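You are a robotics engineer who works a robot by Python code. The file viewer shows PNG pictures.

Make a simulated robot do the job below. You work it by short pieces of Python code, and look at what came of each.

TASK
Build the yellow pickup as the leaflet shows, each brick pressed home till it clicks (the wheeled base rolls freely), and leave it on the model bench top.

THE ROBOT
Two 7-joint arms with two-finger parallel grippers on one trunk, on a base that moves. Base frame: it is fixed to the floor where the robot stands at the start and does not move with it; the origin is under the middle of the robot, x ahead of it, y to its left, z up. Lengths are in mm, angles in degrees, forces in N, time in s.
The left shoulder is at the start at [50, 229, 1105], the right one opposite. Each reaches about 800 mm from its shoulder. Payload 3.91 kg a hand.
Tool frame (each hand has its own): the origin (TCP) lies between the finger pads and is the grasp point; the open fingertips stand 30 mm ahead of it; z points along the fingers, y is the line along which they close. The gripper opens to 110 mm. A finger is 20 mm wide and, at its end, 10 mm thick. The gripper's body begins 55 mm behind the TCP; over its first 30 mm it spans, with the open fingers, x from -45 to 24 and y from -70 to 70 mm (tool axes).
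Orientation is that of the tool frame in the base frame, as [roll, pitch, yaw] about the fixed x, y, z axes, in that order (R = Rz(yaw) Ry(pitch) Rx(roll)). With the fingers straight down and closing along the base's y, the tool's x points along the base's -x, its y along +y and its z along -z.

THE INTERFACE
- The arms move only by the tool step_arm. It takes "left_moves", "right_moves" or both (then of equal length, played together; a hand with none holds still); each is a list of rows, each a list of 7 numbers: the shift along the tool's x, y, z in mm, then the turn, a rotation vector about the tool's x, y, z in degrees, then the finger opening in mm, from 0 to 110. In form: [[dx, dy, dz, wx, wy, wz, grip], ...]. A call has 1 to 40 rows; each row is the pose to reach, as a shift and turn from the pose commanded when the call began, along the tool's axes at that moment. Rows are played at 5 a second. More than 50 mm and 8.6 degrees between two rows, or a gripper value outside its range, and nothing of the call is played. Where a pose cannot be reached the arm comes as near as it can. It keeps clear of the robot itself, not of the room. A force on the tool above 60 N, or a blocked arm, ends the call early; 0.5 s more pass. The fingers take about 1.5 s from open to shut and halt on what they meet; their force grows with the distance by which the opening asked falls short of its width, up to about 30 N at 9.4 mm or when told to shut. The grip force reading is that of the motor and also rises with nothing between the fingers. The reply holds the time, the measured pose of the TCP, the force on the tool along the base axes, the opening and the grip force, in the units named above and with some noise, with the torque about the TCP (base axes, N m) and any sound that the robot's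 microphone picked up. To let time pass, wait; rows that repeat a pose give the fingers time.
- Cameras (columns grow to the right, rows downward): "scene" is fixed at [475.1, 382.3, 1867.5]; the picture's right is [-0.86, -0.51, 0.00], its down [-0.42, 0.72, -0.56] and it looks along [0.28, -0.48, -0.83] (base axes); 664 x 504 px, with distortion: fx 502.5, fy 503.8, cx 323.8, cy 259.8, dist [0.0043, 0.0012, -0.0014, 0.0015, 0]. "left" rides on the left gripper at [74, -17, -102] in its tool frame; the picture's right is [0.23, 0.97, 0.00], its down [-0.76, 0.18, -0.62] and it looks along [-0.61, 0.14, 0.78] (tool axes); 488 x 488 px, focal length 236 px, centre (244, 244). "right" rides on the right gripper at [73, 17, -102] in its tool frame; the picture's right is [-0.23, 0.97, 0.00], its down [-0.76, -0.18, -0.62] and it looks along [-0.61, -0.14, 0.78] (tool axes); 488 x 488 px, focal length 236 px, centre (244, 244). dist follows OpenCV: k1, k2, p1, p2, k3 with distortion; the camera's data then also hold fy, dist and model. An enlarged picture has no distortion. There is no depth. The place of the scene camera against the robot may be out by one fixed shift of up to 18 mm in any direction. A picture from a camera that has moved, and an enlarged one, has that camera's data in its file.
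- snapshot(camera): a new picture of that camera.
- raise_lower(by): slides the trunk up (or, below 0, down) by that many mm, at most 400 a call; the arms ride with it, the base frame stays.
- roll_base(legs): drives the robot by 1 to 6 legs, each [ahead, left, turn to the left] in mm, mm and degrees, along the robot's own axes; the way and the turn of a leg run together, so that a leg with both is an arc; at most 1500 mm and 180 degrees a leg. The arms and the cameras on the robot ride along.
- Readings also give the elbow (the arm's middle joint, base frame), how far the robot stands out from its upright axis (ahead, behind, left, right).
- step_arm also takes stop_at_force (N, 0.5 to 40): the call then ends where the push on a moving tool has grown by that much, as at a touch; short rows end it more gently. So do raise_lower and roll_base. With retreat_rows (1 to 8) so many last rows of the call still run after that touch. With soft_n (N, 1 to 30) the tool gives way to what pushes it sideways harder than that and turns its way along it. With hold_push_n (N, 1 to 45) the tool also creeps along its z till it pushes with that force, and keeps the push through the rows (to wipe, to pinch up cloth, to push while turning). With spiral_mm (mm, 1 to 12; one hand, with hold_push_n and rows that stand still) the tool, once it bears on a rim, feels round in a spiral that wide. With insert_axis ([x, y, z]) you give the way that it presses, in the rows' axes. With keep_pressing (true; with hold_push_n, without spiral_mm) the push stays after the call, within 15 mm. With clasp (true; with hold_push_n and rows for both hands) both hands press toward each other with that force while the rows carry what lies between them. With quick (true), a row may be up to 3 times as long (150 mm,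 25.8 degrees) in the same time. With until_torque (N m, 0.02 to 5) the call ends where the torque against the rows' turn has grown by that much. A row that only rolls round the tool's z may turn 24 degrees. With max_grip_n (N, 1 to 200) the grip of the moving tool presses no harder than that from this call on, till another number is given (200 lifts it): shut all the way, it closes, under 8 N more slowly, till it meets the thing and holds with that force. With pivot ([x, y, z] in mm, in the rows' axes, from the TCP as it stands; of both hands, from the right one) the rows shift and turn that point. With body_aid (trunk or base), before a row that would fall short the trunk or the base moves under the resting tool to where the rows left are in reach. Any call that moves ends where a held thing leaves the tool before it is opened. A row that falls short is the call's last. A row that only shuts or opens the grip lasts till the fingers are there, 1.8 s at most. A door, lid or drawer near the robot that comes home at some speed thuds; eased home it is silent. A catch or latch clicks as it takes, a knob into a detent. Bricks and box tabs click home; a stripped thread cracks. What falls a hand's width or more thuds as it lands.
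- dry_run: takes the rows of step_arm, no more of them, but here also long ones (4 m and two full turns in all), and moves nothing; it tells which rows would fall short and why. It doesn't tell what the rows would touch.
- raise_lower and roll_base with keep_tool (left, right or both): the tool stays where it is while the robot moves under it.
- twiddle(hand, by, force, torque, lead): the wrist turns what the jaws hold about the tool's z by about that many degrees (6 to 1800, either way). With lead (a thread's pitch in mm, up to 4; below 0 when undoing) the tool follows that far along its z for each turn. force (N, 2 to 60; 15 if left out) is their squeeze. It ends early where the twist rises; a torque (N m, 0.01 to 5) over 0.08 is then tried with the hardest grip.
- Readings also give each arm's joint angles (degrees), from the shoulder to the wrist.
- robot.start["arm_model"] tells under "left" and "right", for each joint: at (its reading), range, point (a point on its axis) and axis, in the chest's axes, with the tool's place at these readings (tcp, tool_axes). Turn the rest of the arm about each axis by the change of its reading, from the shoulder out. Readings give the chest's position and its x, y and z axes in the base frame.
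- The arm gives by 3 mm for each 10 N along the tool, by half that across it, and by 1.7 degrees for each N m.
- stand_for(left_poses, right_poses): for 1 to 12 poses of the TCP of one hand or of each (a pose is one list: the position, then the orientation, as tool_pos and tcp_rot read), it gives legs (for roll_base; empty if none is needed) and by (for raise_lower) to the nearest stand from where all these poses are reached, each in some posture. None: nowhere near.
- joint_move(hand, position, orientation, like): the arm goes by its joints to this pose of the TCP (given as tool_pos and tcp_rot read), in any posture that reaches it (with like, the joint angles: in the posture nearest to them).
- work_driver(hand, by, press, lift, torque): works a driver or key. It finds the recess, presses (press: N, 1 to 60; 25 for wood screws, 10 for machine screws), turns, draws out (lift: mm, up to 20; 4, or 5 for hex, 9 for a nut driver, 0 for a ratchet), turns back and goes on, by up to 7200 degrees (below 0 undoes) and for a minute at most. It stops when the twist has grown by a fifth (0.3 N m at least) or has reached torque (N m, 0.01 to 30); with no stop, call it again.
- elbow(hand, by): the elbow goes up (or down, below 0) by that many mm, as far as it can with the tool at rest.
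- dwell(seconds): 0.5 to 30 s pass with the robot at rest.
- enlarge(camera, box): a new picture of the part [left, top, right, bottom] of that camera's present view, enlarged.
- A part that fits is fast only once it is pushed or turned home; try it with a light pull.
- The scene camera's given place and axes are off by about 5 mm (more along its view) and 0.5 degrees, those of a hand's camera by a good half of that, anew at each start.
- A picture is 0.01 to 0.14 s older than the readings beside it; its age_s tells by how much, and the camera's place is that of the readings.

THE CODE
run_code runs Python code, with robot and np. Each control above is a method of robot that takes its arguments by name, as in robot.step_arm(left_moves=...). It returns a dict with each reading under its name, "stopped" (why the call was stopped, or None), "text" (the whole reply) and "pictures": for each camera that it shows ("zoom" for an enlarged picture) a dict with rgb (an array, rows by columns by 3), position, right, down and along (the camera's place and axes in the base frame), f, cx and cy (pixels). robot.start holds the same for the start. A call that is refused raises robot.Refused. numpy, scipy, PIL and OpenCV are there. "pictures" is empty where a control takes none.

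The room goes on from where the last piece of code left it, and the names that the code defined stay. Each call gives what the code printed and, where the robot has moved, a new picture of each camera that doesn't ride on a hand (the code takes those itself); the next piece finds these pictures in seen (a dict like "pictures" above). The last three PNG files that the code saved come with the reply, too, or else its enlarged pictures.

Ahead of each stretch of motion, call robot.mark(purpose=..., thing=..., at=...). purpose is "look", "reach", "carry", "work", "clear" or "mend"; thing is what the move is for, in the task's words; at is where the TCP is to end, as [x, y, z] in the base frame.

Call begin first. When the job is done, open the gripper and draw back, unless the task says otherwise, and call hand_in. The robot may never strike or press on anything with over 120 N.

Request:
begin()

```text
The code runs in /workdir/runs/start0.
time_s: 0.0
left_tool_pos: [455.5, 5.3, 1126.4]
left_tcp_rot: [-180.0, -0.1, -180.0]
left_wrist_force: [0.5, 0.2, 0.5]
left_moment: [-0.04, 0.01, 0.0]
left_grip_width: 109.9
left_grip_force: 0.0
left_joint angles: [112.9, 10.4, -83.1, 74.8, -70.5, 105.9, -111.5]
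left_elbow: [332.8, 262.7, 1225.2]
right_tool_pos: [410.9, -404.9, 1049.1]
right_tcp_rot: [-180.0, 0.1, -179.9]
right_wrist_force: [0.2, -0.1, 0.3]
right_moment: [-0.01, 0.01, 0.03]
right_grip_width: 109.9
right_grip_force: 0.1
right_joint angles: [87.1, 71.9, -61.8, 100.1, -86.2, 115.2, -151.2]
right_elbow: [165.0, -517.2, 1105.9]
trunk travel left (down, up): [-325.0, 178.0]
robot x, y, heading: [-2.4, -4.3, -0.4]
stands out: [501.0, 295.0, 329.0, 583.0]
chest position: [-0.3, 0.6, 1105.8]
chest axes: [[1.0, 0.0, 0.0], [0.0, 1.0, 0.0], [0.0, 0.0, 1.0]]
at 0 s; pictures: scene
```

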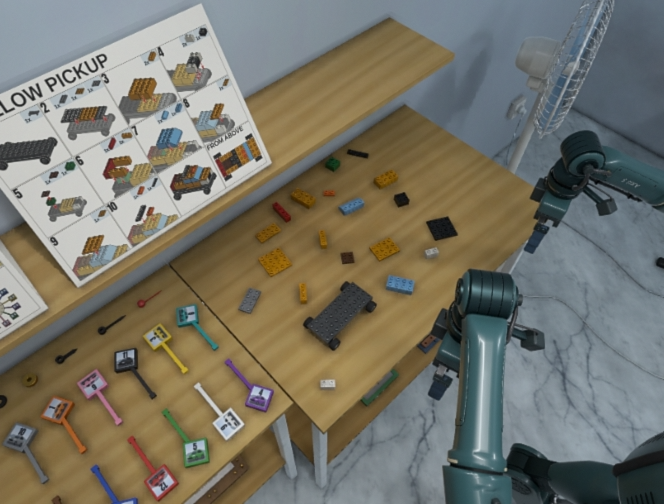

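```python
import numpy as np, cv2
from PIL import Image
print(robot.start.keys())
print({k:(v if k!='rgb' else v.shape) for k,v in robot.start['pictures']['scene'].items()})
def zoom(cam, box, name=None):
    r=robot.enlarge(camera=cam, box=box)
    p=r['pictures']['zoom']
    if name: Image.fromarray(p['rgb']).save(name)
    return p
p=zoom('scene',[0,0,290,290],'a.png')
print({k:(v if k!='rgb' else v.shape) for k,v in p.items()})
p2=zoom('scene',[225,130,475,400],'b.png')
print(robot.start['arm_model'])
```

```text
dict_keys(['stopped', 'text', 'time_s', 'left_tool_pos', 'left_tcp_rot', 'left_wrist_force', 'left_moment', 'left_grip_width', 'left_grip_force', 'left_joint angles', 'left_elbow', 'right_tool_pos', 'right_tcp_rot', 'right_wrist_force', 'right_moment', 'right_grip_width', 'right_grip_force', 'right_joint angles', 'right_elbow', 'trunk travel left (down, up)', 'robot x, y, heading', 'stands out', 'chest position', 'chest axes', 'pictures', 'arm_model'])
{'position': array([ 475.1,  382.3, 1867.5]), 'right': array([-0.8618, -0.5072,  0.    ]), 'down': array([-0.4212,  0.7157, -0.5571]), 'along': array([ 0.2826, -0.4802, -0.8304]), 'f': 502.5, 'cx': 323.8, 'cy': 259.8, 'fy': 503.8, 'dist': array([ 0.0043,  0.0012, -0.0014,  0.0015,  0.    ]), 'model': 'radial', 'age_s': 0.116, 'rgb': (504, 664, 3)}
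{'position': array([ 475.1,  382.3, 1867.5]), 'right': array([-0.8618, -0.5072,  0.    ]), 'down': array([-0.4212,  0.7157, -0.5571]), 'along': array([ 0.2826, -0.4802, -0.8304]), 'f': 877.8, 'cx': 598.4, 'cy': 451.2, 'age_s': 0.116, 'rgb': (504, 664, 3)}
{'left': {'at': [112.86, 10.38, -83.1, 74.78, -70.48, 105.9, -111.46], 'range': [[-66.0, 170.0], [-23.0, 147.0], [-147.0, 147.0], [2.0, 144.0], [-164.0, 164.0], [-115.0, 115.0], [-172.0, 172.0]], 'point': [[50.0, 164.6, 0.0], [50.0, 229.0, 0.0], [134.3, 245.8, 35.5], [333.3, 265.3, 122.1], [384.0, 188.0, 154.8], [455.8, 5.5, 210.8], [455.8, 5.4, 155.8]], 'axis': [[0.0, -1.0, 0.0], [-0.3885, 0.0, 0.9215], [-0.9064, -0.1802, -0.3821], [0.4056, -0.1183, -0.9064], [-0.3519, 0.895, -0.2743], [0.9306, 0.3659, 0.0001], [-0.0002, 0.0002, 1.0]], 'slides': [False, False, False, False, False, False, False], 'tcp': [455.8, 5.4, 20.8], 'tool_axes': [[-1.0, -0.0001, -0.0002], [-0.0001, 1.0, -0.0002], [0.0002, -0.0002, -1.0]]}, 'right': {'at': [87.12, 71.86, -61.77, 100.08, -86.2, 115.16, -151.22], 'range': [[-66.0, 170.0], [-23.0, 147.0], [-147.0, 147.0], [2.0, 144.0], [-164.0, 164.0], [-115.0, 115.0], [-172.0, 172.0]], 'point': [[50.0, -164.6, 0.0], [50.0, -229.0, 0.0], [78.9, -317.4, -1.5], [163.6, -518.1, 3.7], [248.8, -494.0, 45.9], [410.4, -404.9, 132.9], [410.5, -404.9, 77.9]], 'axis': [[0.0, -1.0, 0.0], [-0.0503, 0.0, -0.9987], [0.311, -0.9503, -0.0157], [-0.4046, -0.1473, 0.9026], [0.7923, 0.4364, 0.4264], [-0.4825, 0.8759, 0.0], [0.0011, 0.0006, -1.0]], 'slides': [False, False, False, False, False, False, False], 'tcp': [410.6, -404.8, -57.1], 'tool_axes': [[-1.0, -0.0012, -0.0011], [-0.0012, 1.0, 0.0006], [0.0011, 0.0006, -1.0]]}}
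at 0 s; pictures: a.png, b.png
```

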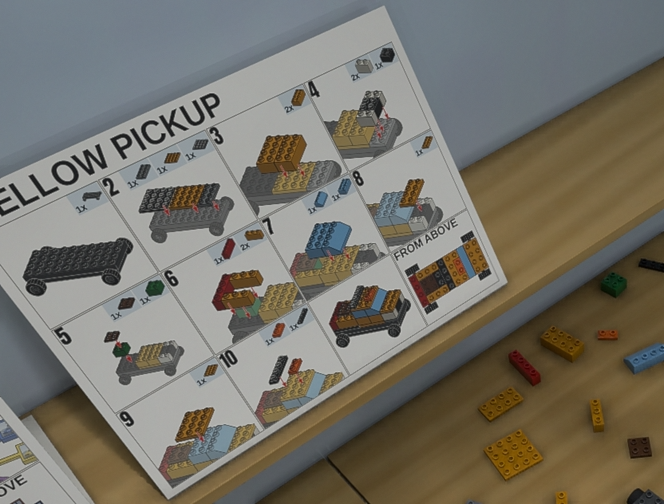

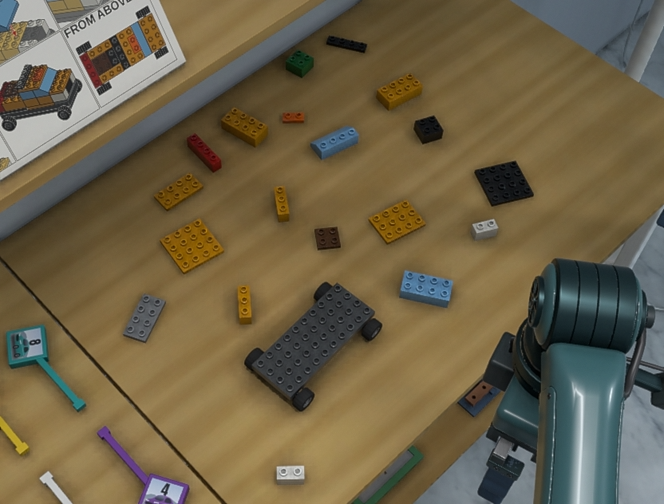

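```python
def zz(cam,cx,cy,w,name=None,scale=1.6):
    h=w*504/664 if cam=='scene' else w
    p=zoom(cam,[cx-w/2,cy-h/2,cx+w/2,cy+h/2])
    if name:
        im=Image.fromarray(p['rgb']); im=im.resize((int(im.width*scale),int(im.height*scale)),Image.LANCZOS); im.save(name)
    return p
zz('scene',56,146,110,'s1.png');zz('scene',88,114,110,'s2.png');zz('scene',140,88,110,'s3.png')
```

```text
at 0 s; pictures: s1.png, s2.png, s3.png
```

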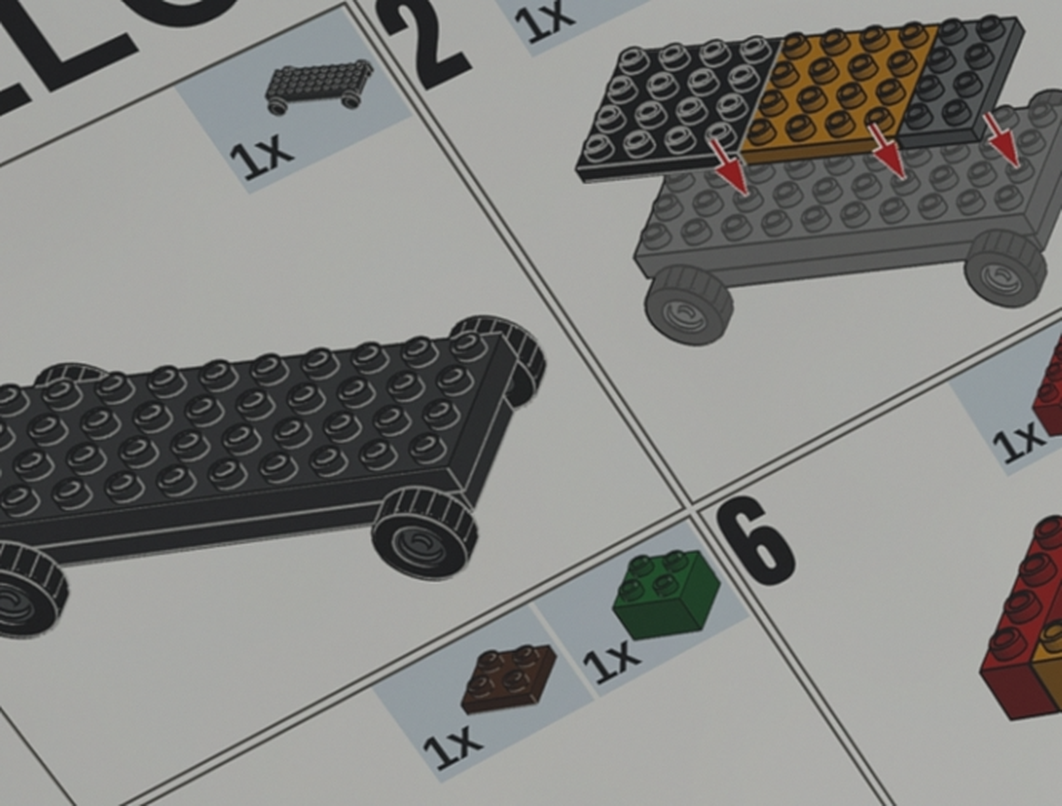

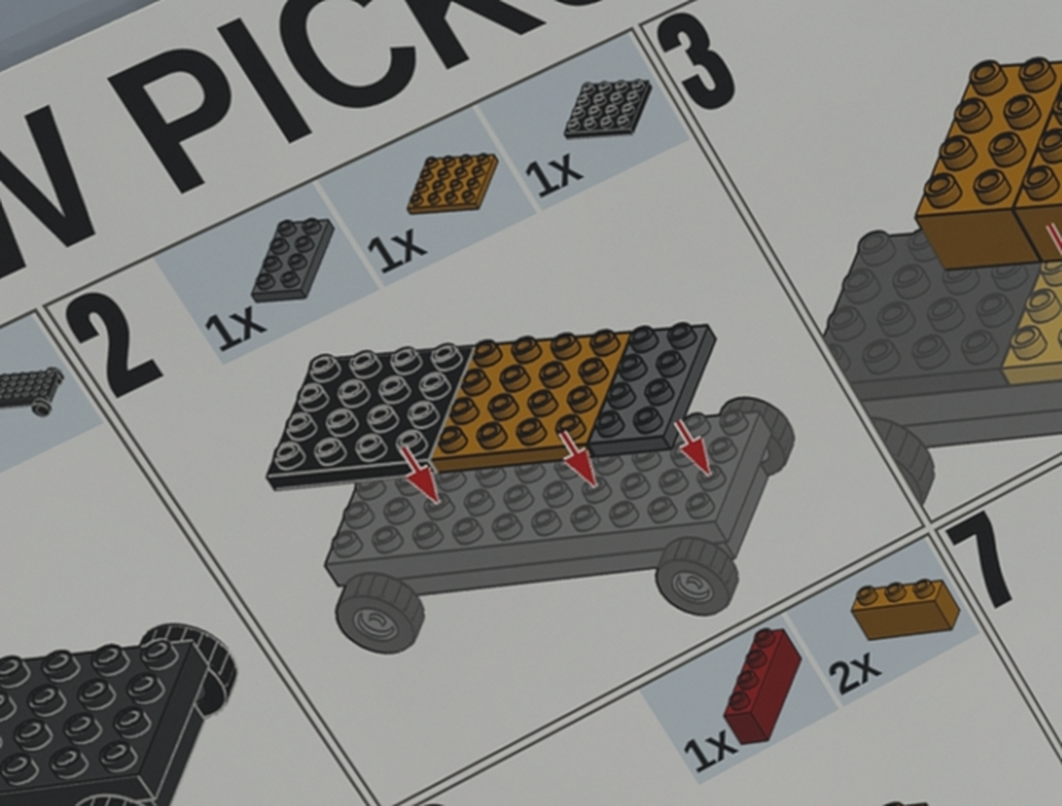

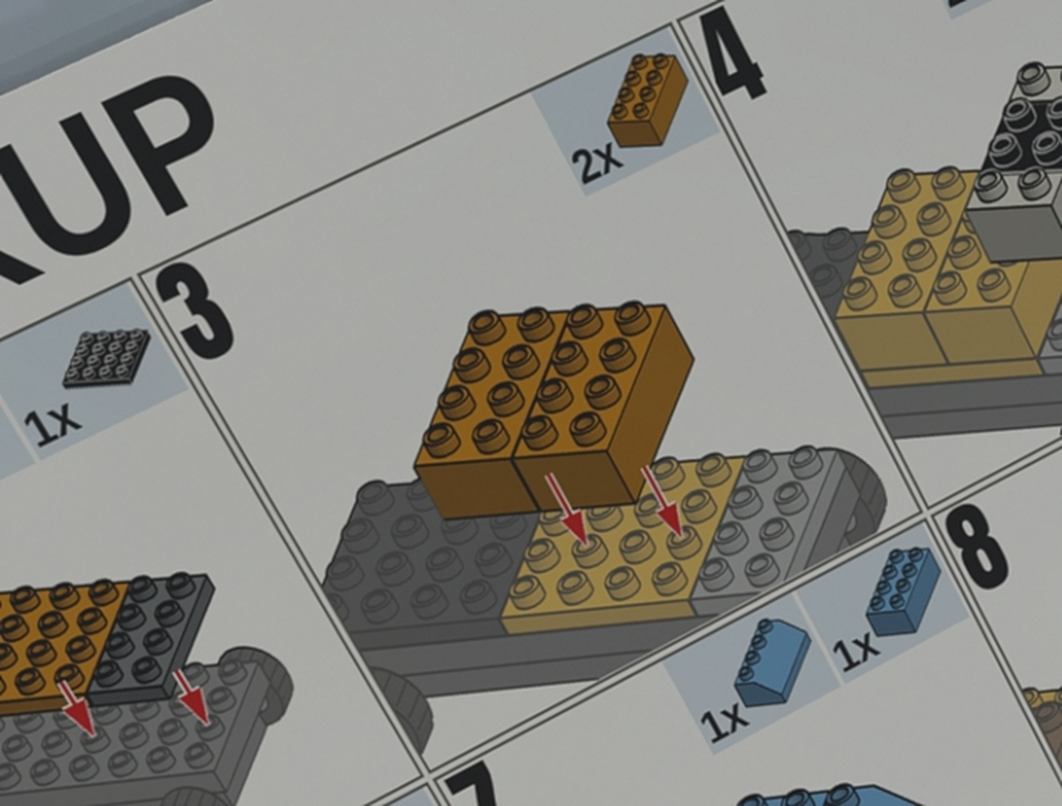

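```python
zz('scene',188,65,100,'s1.png');zz('scene',62,198,100,'s2.png');zz('scene',120,170,100,'s3.png')
```

```text
at 0 s; pictures: s1.png, s2.png, s3.png
```

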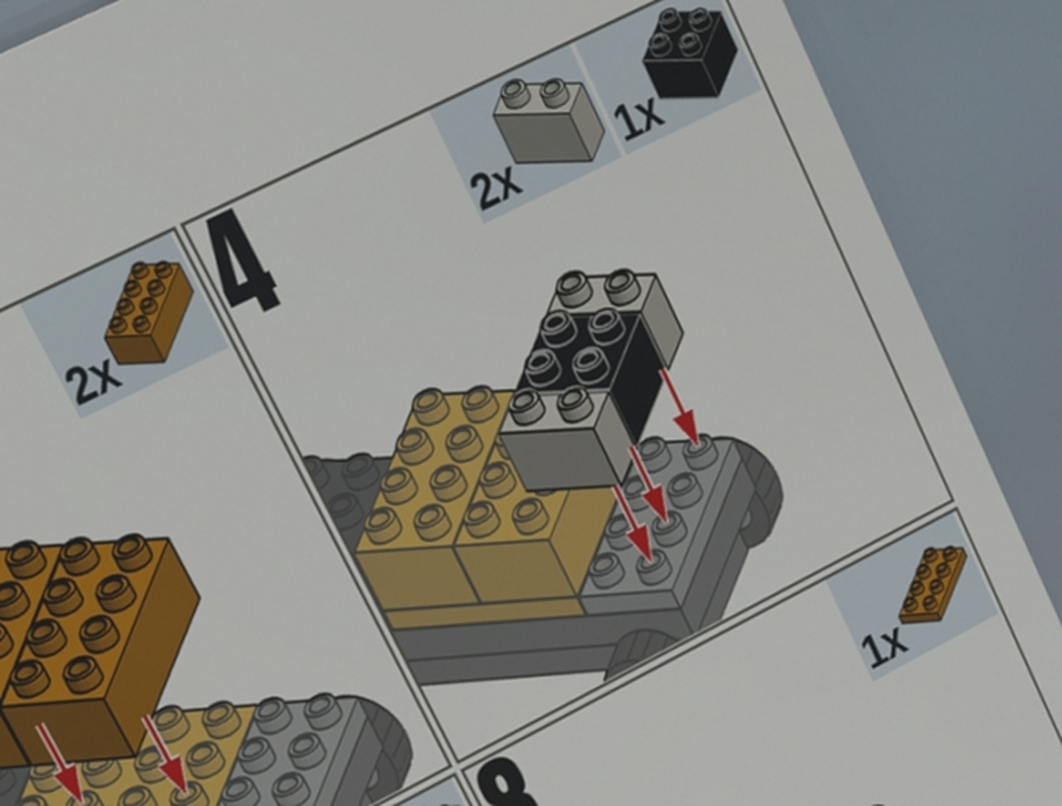

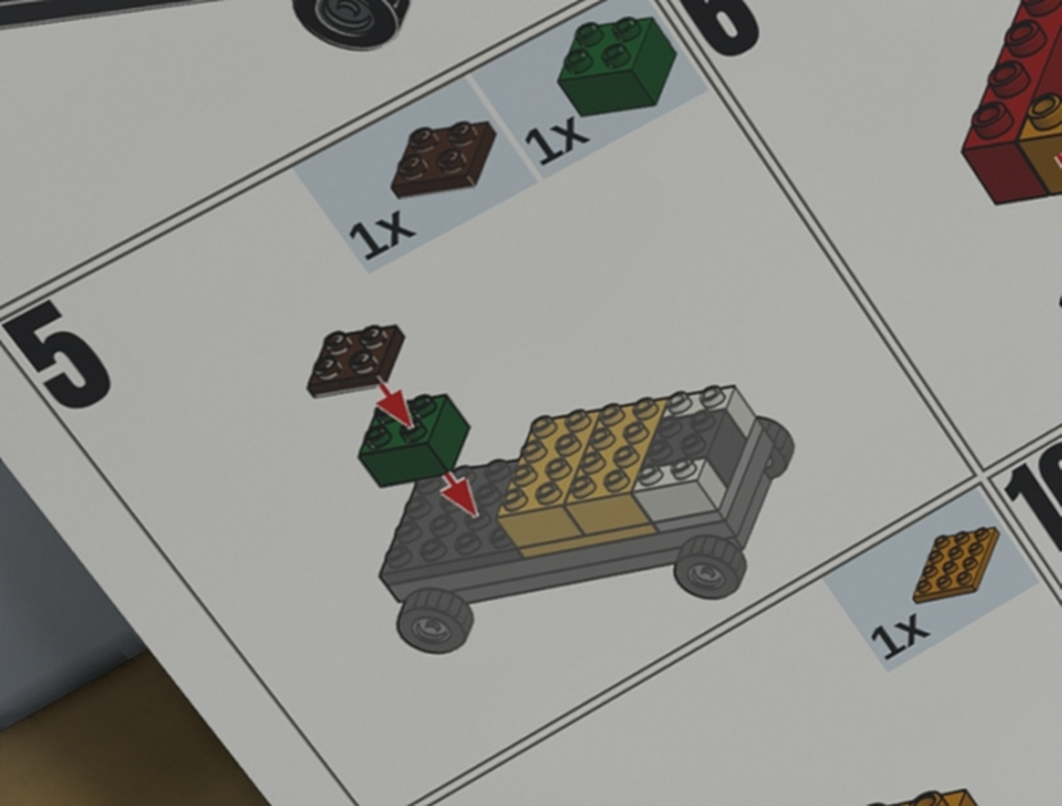

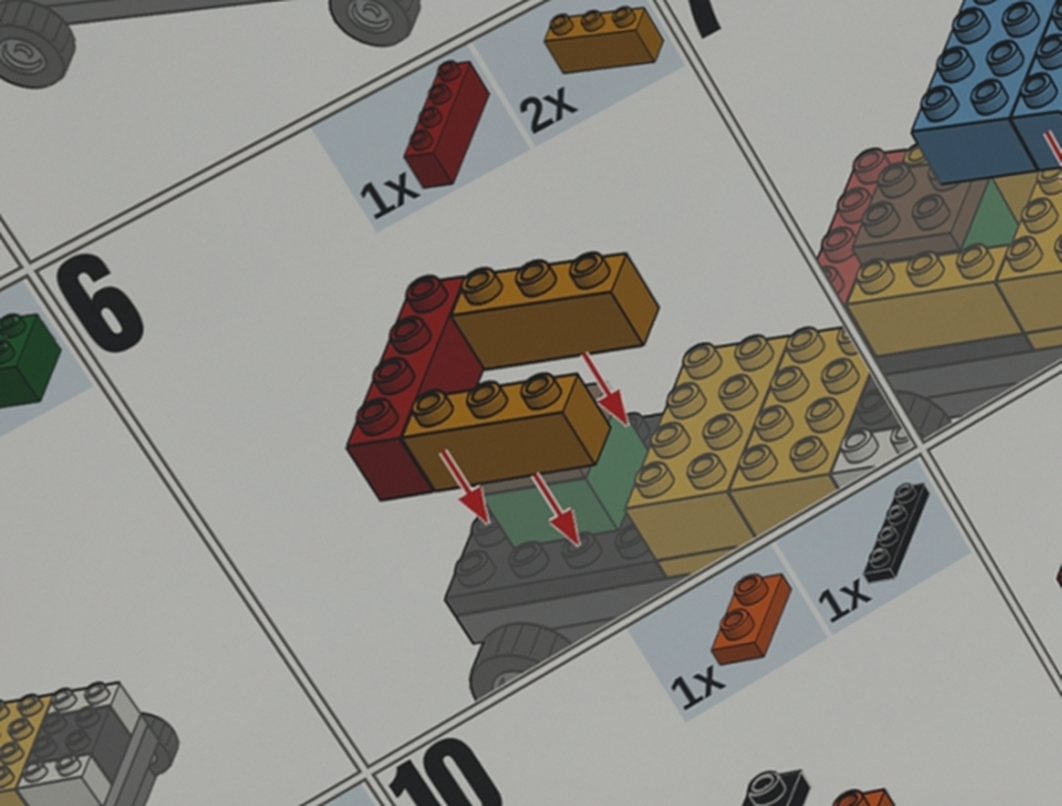

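```python
zz('scene',168,142,100,'s1.png');zz('scene',212,115,100,'s2.png');zz('scene',92,250,100,'s3.png')
```

```text
at 0 s; pictures: s1.png, s2.png, s3.png
```

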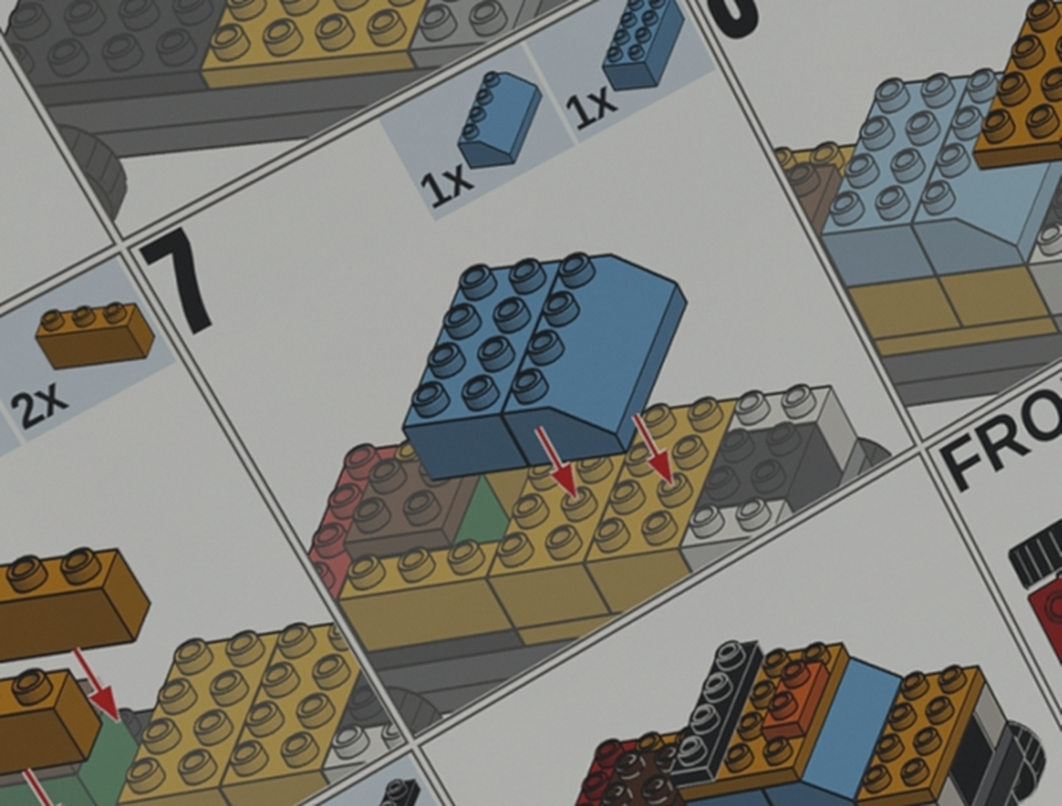

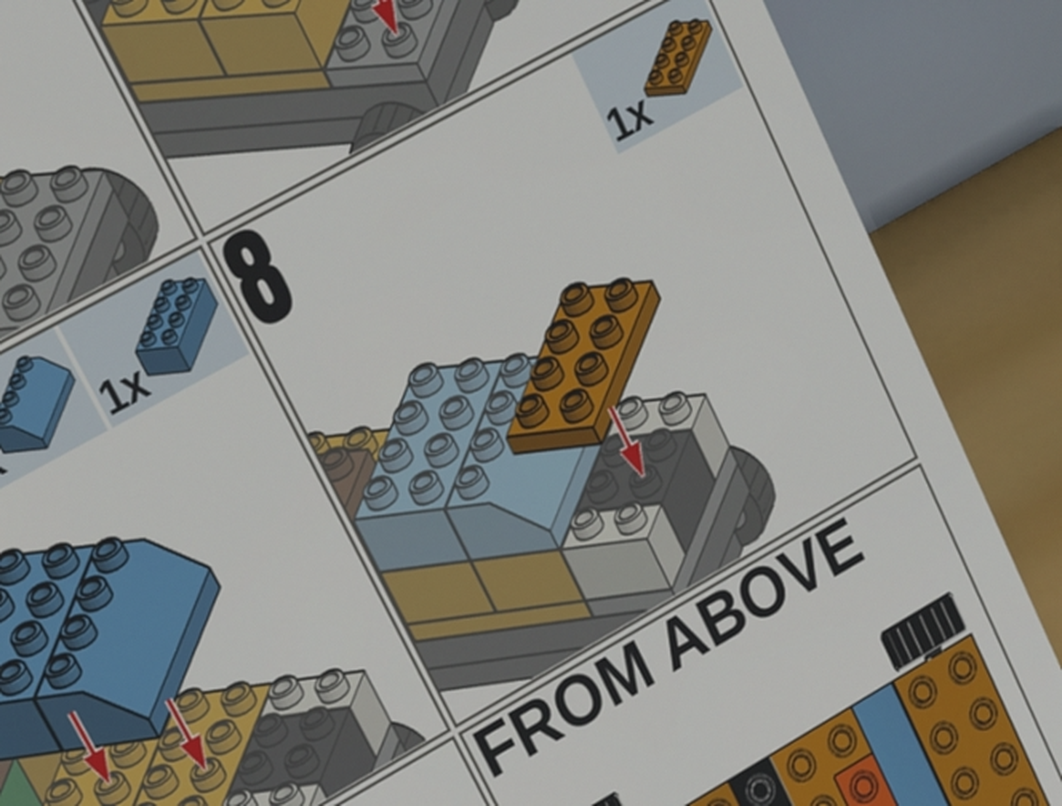

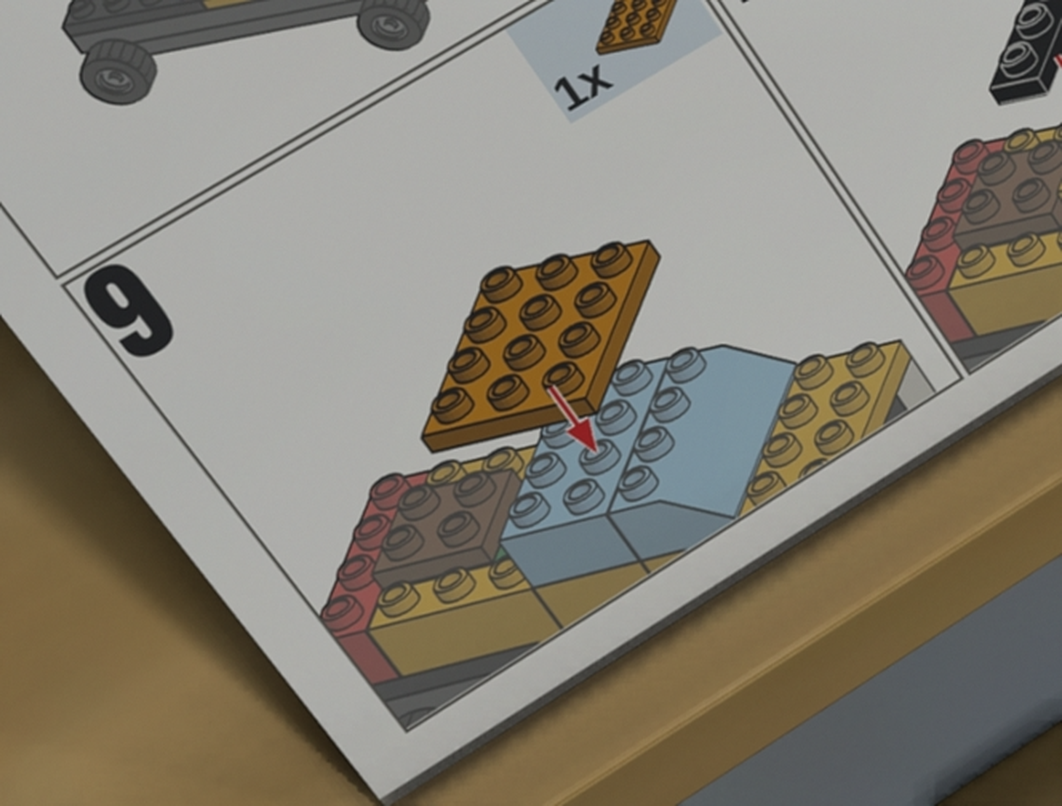

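```python
zz('scene',145,216,100,'s1.png');zz('scene',192,182,80,'s2.png');zz('scene',237,157,80,'s3.png')
```

```text
at 0 s; pictures: s1.png, s2.png, s3.png
```

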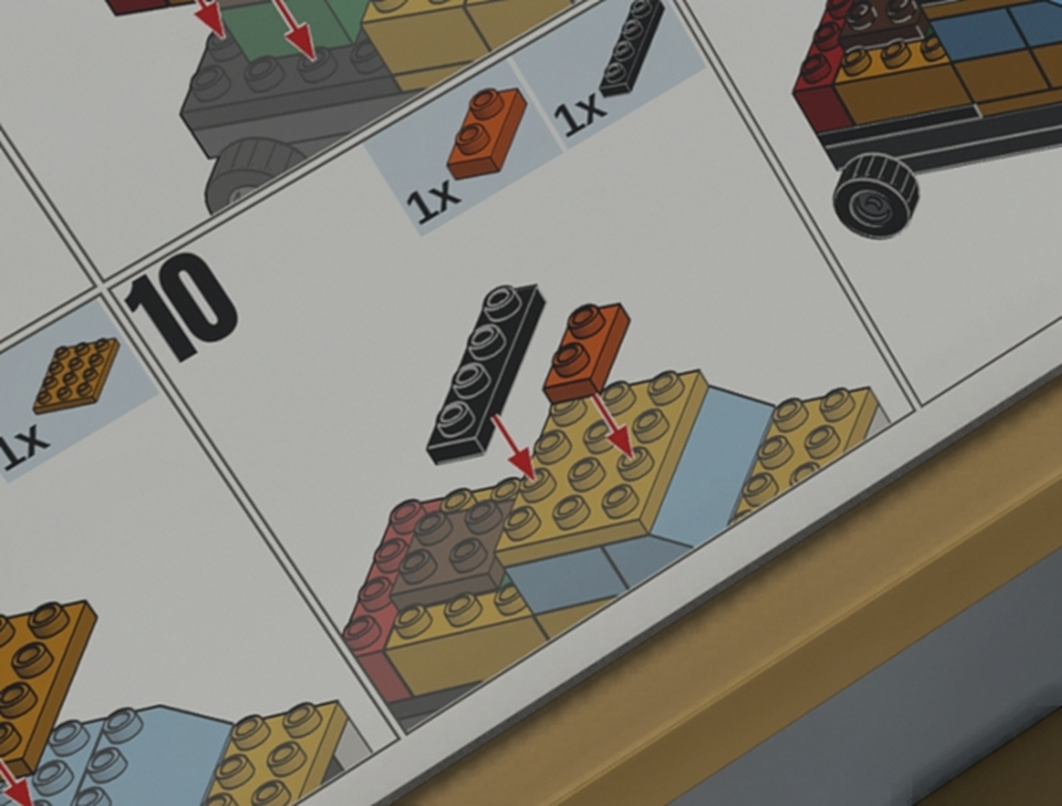

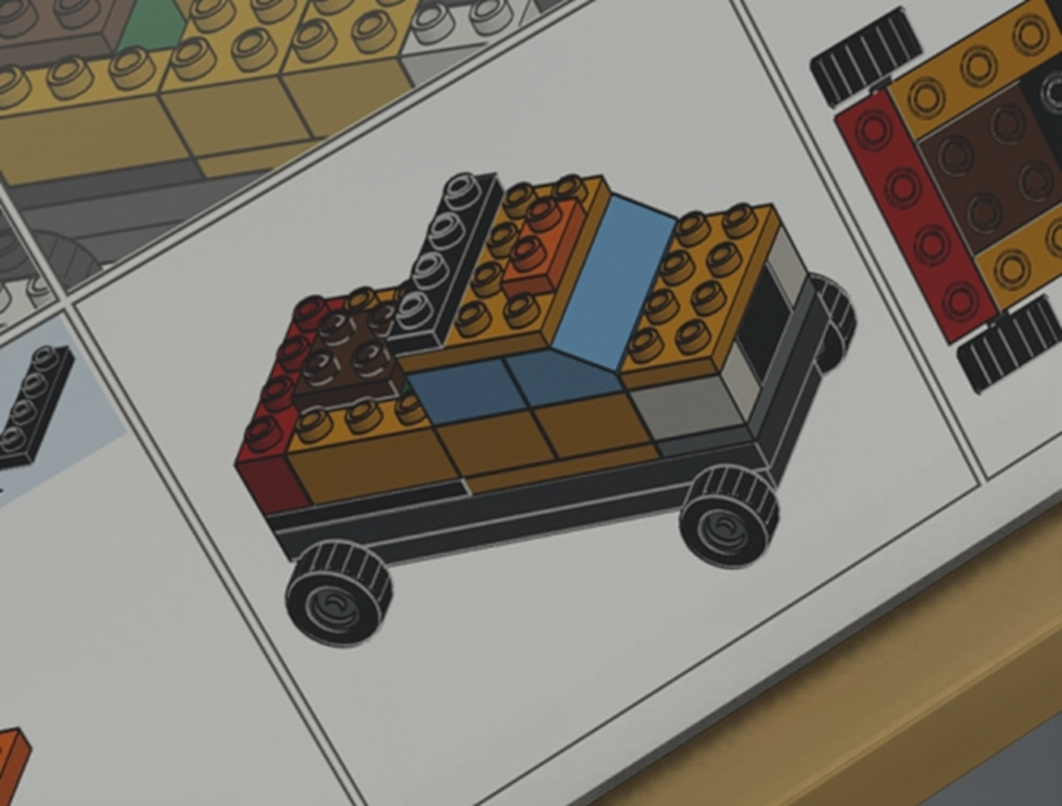

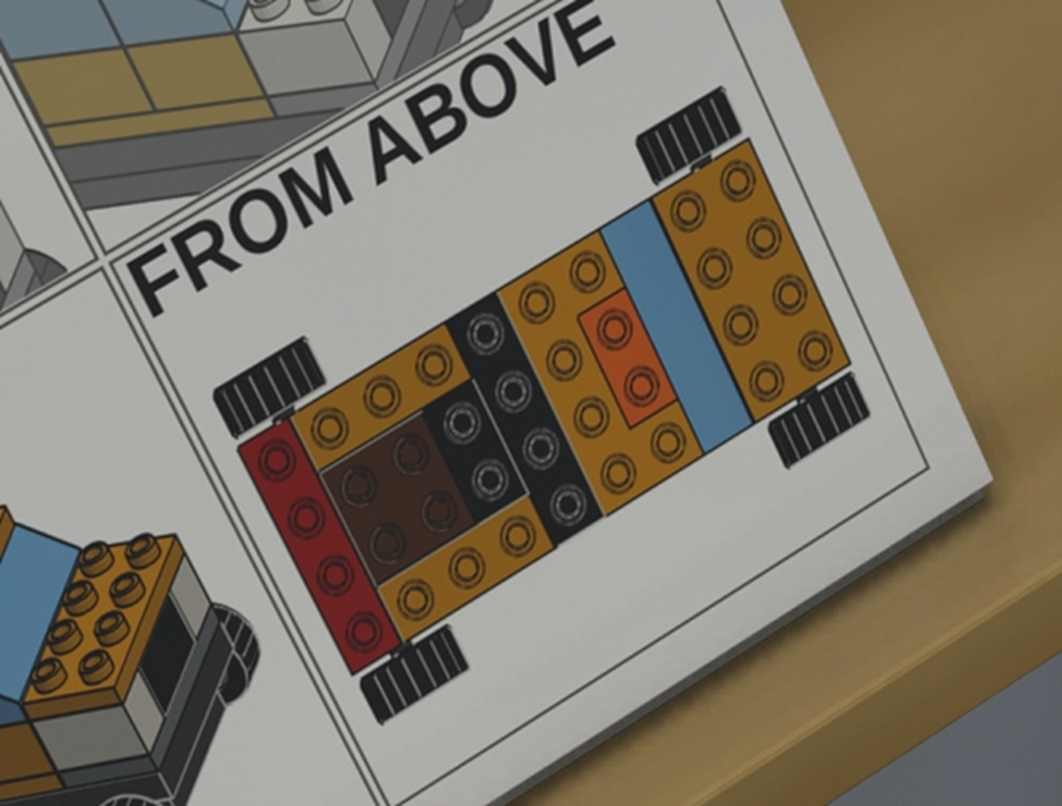

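```python
def snap(cam,name=None,scale=2):
    r=robot.snapshot(camera=cam); p=r['pictures'][cam]
    if name:
        im=Image.fromarray(p['rgb']); im=im.resize((int(im.width*scale),int(im.height*scale)),Image.LANCZOS); im.save(name)
    return p
pl=snap('left','s1.png');pr=snap('right','s2.png');ps=snap('scene','s3.png')
for p in (pl,pr): print({k:(v if k!='rgb' else v.shape) for k,v in p.items()})
```

```text
{'position': array([ 382.5,  -12. , 1228.1]), 'right': array([-2.278e-01,  9.737e-01, -6.000e-04]), 'down': array([0.7612, 0.1784, 0.6236]), 'along': array([ 0.6072,  0.1417, -0.7818]), 'f': 235.5, 'cx': 244.0, 'cy': 244.0, 'age_s': 0.029, 'rgb': (488, 488, 3)}
{'position': array([ 335.4, -386.6, 1150.5]), 'right': array([ 2.269e-01,  9.739e-01, -1.000e-04]), 'down': array([ 0.7606, -0.1771,  0.6245]), 'along': array([ 0.6082, -0.1418, -0.781 ]), 'f': 235.5, 'cx': 244.0, 'cy': 244.0, 'age_s': 0.049, 'rgb': (488, 488, 3)}
at 0 s; pictures: s1.png, s2.png, s3.png
```

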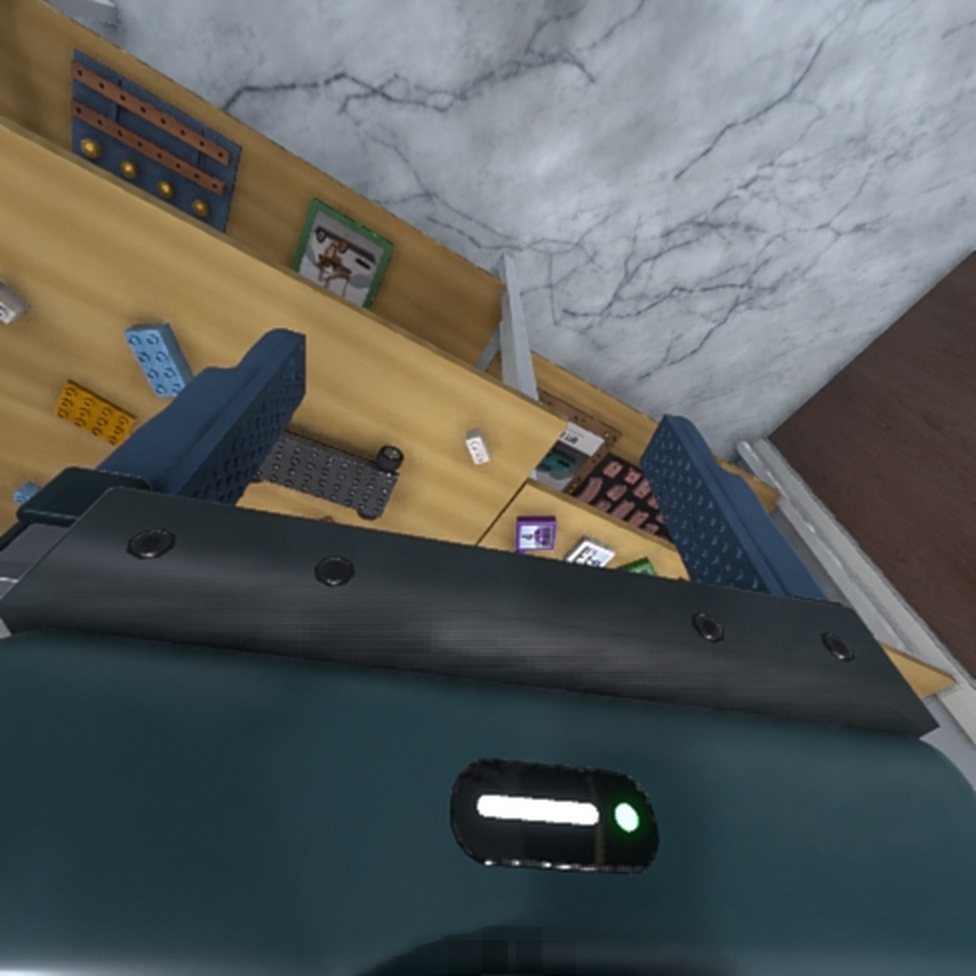

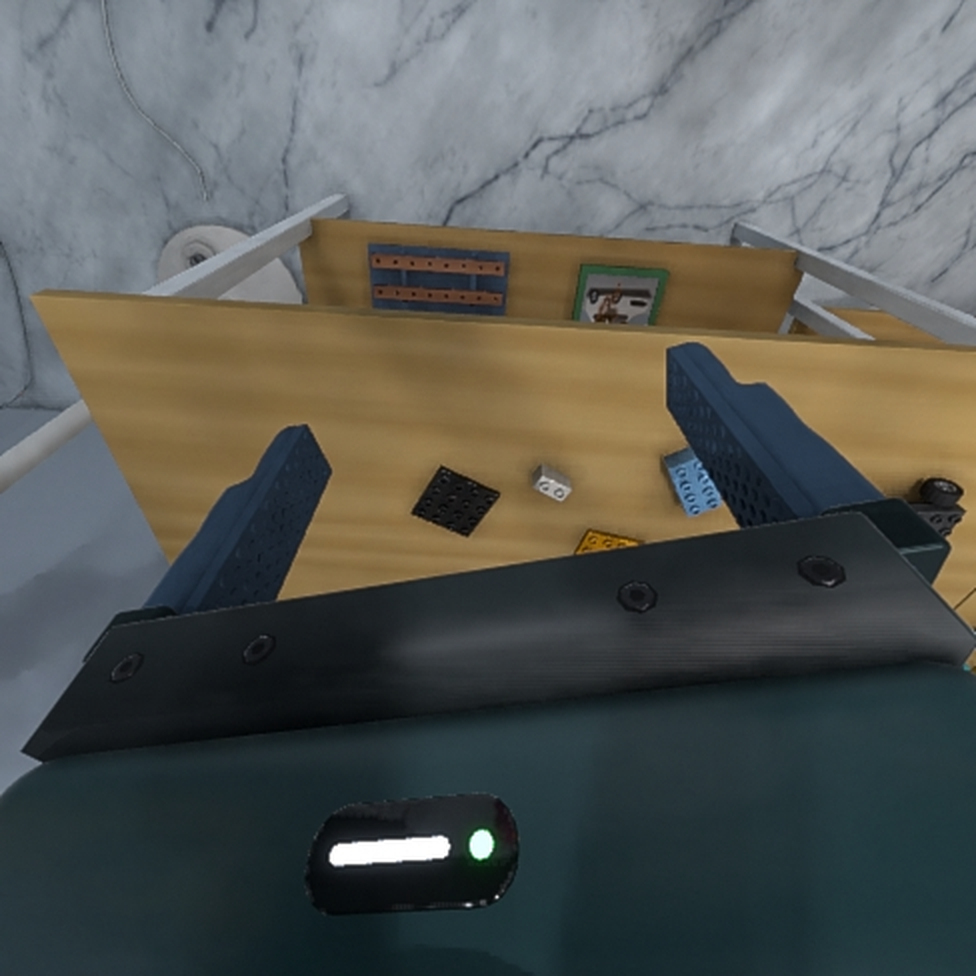

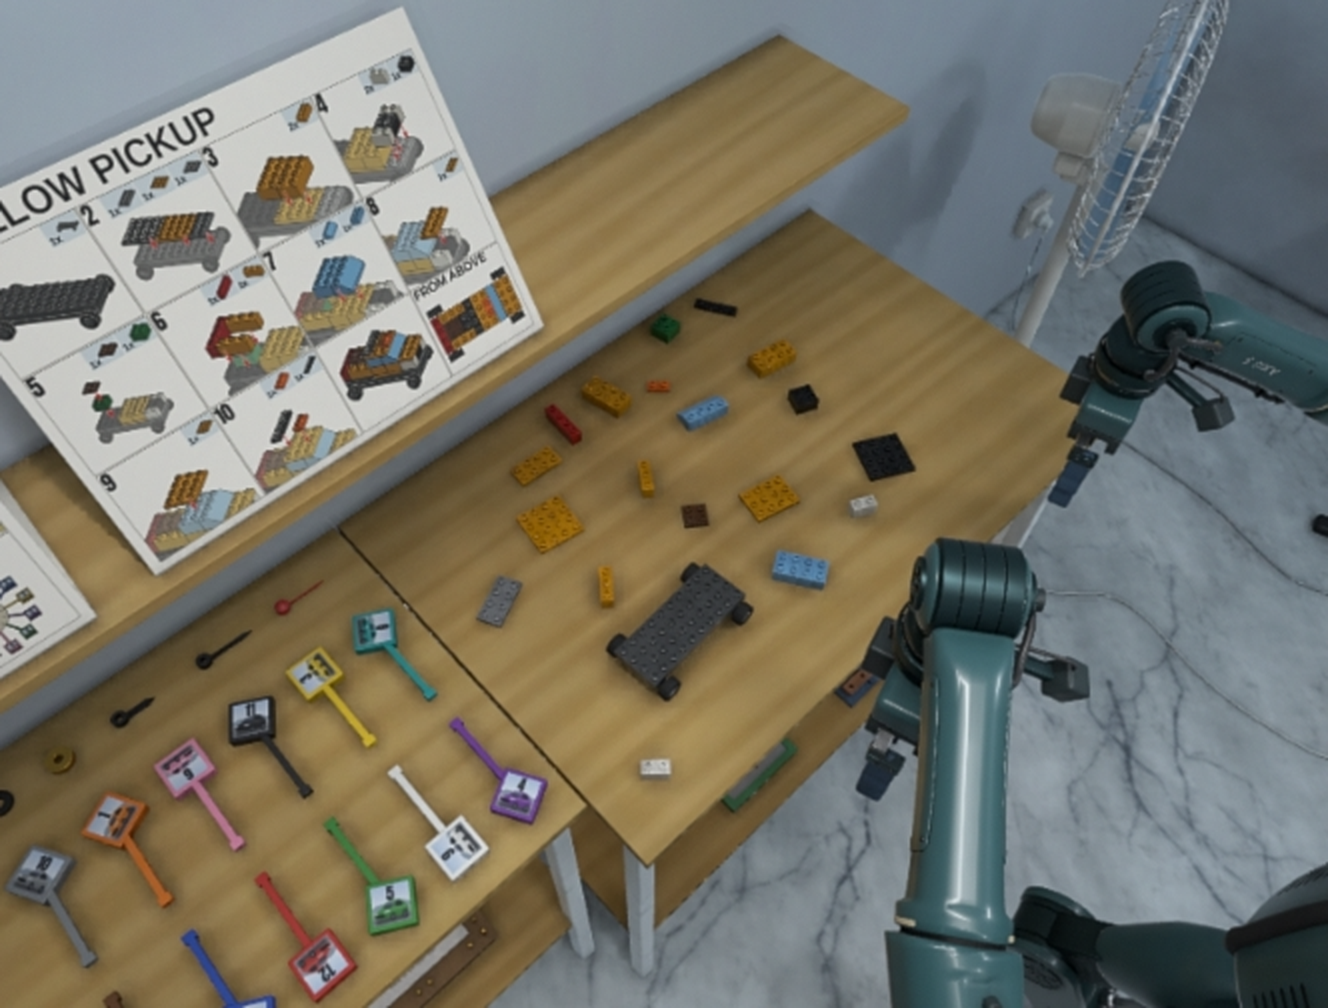

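```python
def ray(p,u,v):
    fy=p.get('fy',p['f'])
    x=(u-p['cx'])/p['f']; y=(v-p['cy'])/fy
    if 'dist' in p:
        K=np.array([[p['f'],0,p['cx']],[0,fy,p['cy']],[0,0,1]])
        x,y=cv2.undistortPoints(np.array([[[u,v]]],float),K,np.array(p['dist'],float))[0,0]
    d=np.array(p['along'])+x*np.array(p['right'])+y*np.array(p['down'])
    return np.array(p['position'],float),d/np.linalg.norm(d)
def onz(p,u,v,z):
    o,d=ray(p,u,v); return o+d*(z-o[2])/d[2]
def proj(p,X):
    X=np.atleast_2d(X)-np.array(p['position'])
    z=X@np.array(p['along']); x=X@np.array(p['right'])/z; y=X@np.array(p['down'])/z
    if 'dist' in p:
        k1,k2,p1,p2,k3=p['dist']; r2=x*x+y*y; s=1+k1*r2+k2*r2*r2
        x,y=x*s+2*p1*x*y+p2*(r2+2*x*x), y*s+p1*(r2+2*y*y)+2*p2*x*y
    return np.stack([p['cx']+p['f']*x,p['cy']+p.get('fy',p['f'])*y],-1)
def tri(obs):
    A=np.zeros((3,3));b=np.zeros(3);R=[]
    for p,u,v in obs:
        o,d=ray(p,u,v);M=np.eye(3)-np.outer(d,d);A+=M;b+=M@o;R.append((o,M))
    X=np.linalg.solve(A,b)
    return X.round(1),[round(float(np.linalg.norm(M@(X-o))),1) for o,M in R]
print(tri([(ps,655/2,765/2),(pl,478/2,450/2)]))
print(tri([(ps,863/2,502/2),(pr,552/2,488/2)]))
print(tri([(ps,883/2,455/2),(pr,456/2,502/2)]))
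print(tri([(ps,801/2,565/2),(pr,694/2,487/2),(pl,155/2,361/2)]))
print(tri([(ps,648/2,861/2),(pl,566/2,427/2)]))
zz('scene',340,315,100,'s1.png');zz('scene',300,235,130,'s2.png');zz('scene',390,215,160,'s3.png')
```

```text
(array([665.8,  41.9, 801.5]), [1.2, 1.2])
(array([ 610.8, -390.4,  813.3]), [0.5, 0.5])
(array([ 620.4, -485.4,  797.5]), [0.1, 0.1])
(array([ 633.6, -266.9,  815.8]), [5.1, 3.1, 7.3])
(array([622.8, 130.7, 788. ]), [0.1, 0.1])
at 0 s; pictures: s1.png, s2.png, s3.png
```

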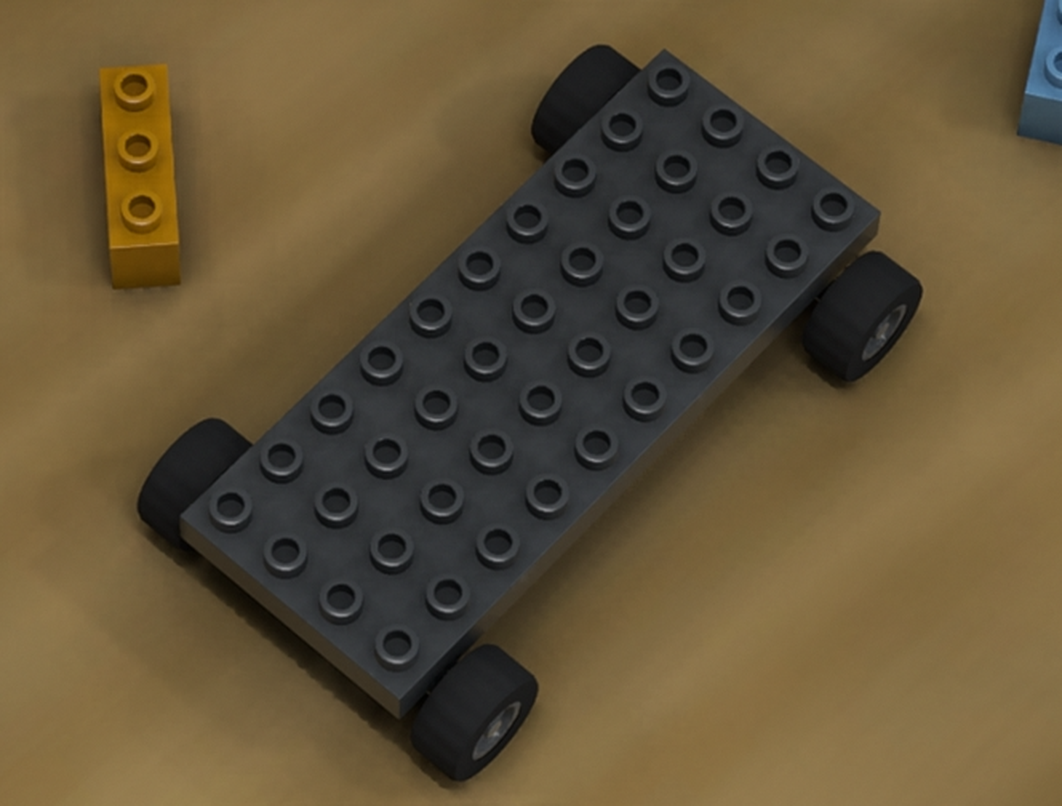

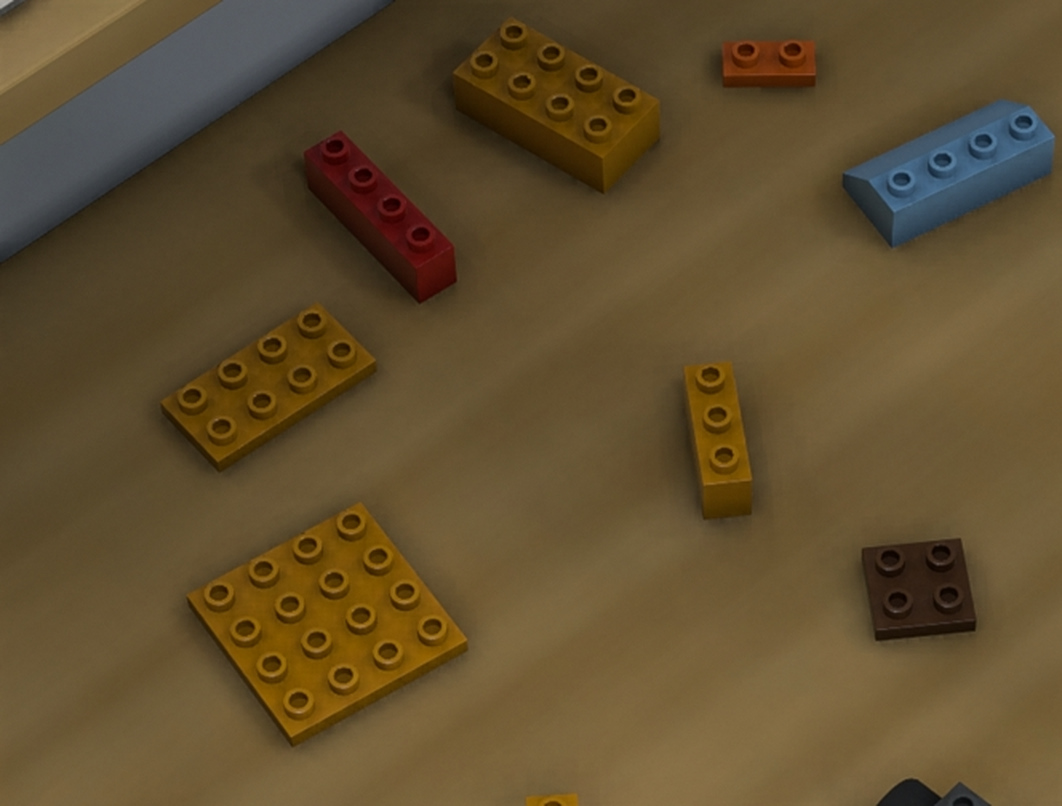

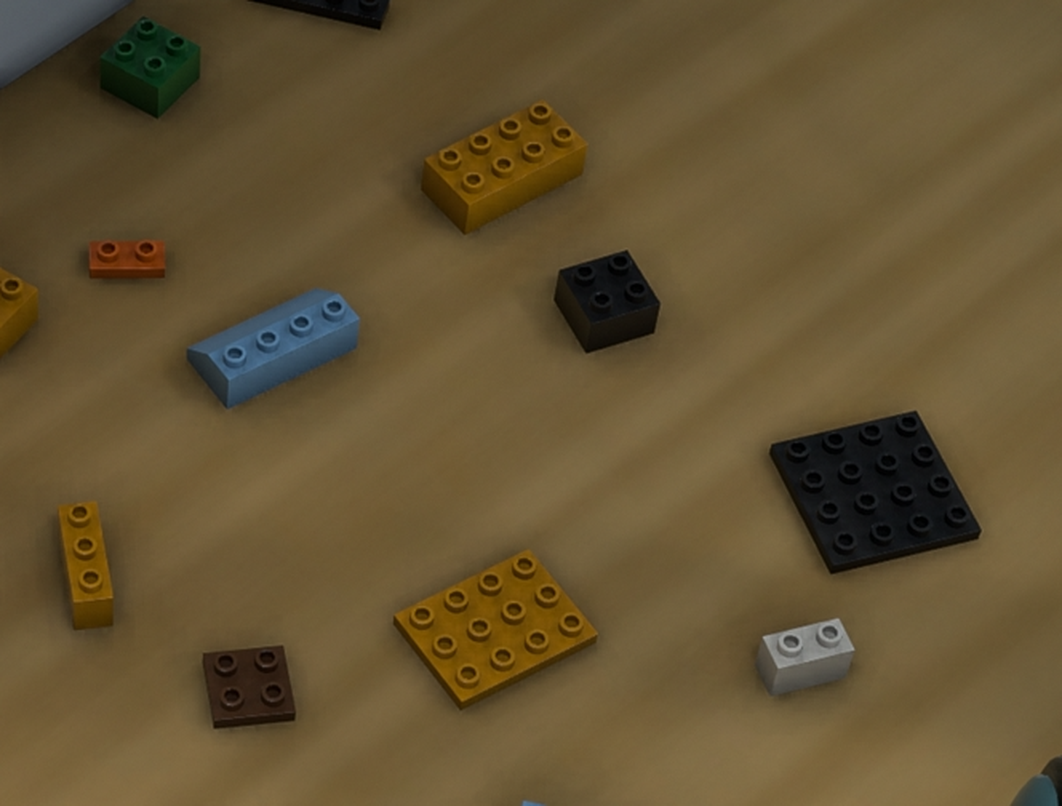

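```python
pb=zz('scene',340,315,100)
for z in (815,825,835):
    P=[onz(pb,u/1.6,v/1.6,z) for u,v in [(230,509),(397,646),(667,82),(832,207)]]
    print(z,np.round(P,1).tolist(),np.linalg.norm(P[0]-P[1])/3,np.linalg.norm(P[2]-P[3])/3,np.linalg.norm(P[0]-P[2])/9,np.linalg.norm(P[1]-P[3])/9)
def ortho(p,x0,x1,y0,y1,z,res=1.0):
    # up = +x, left = +y
    xs=np.arange(x1,x0,-res); ys=np.arange(y1,y0,-res)
    X,Y=np.meshgrid(xs,ys,indexing='ij')
    uv=proj(p,np.stack([X.ravel(),Y.ravel(),np.full(X.size,z)],-1)).astype(np.float32)
    return cv2.remap(p['rgb'],uv[:,0].reshape(X.shape),uv[:,1].reshape(X.shape),cv2.INTER_CUBIC)
pw=zoom('scene',[165,95,545,430])
im=ortho(pw,400,1200,-850,300,795,1.0)
for x in range(400,1200,100):
    cv2.line(im,(0,1200-x),(1150,1200-x),(255,255,255),1); cv2.putText(im,str(x),(2,1200-x-2),0,0.5,(255,255,0))
for y in range(-800,300,100):
    cv2.line(im,(300-y,0),(300-y,800),(255,255,255),1); cv2.putText(im,str(y),(300-y+2,12),0,0.5,(255,255,0))
Image.fromarray(im).save('s1.png')
```

```text
815 [[765.5, -55.3, 815.0], [717.6, -45.6, 815.0], [735.3, -199.2, 815.0], [687.4, -189.2, 815.0]] 16.282494701246176 16.341643532550105 16.33085468786851 16.298624296021202
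825 [[762.7, -51.2, 825.0], [715.3, -41.6, 825.0], [732.9, -193.7, 825.0], [685.3, -183.8, 825.0]] 16.127791663704652 16.18637851086321 16.175692173019414 16.143768008173016
835 [[760.0, -47.0, 835.0], [713.0, -37.5, 835.0], [730.4, -188.1, 835.0], [683.3, -178.3, 835.0]] 15.973088626163104 16.03111348917623 16.020529658170293 15.988911720324843
at 0 s; pictures: s1.png
```

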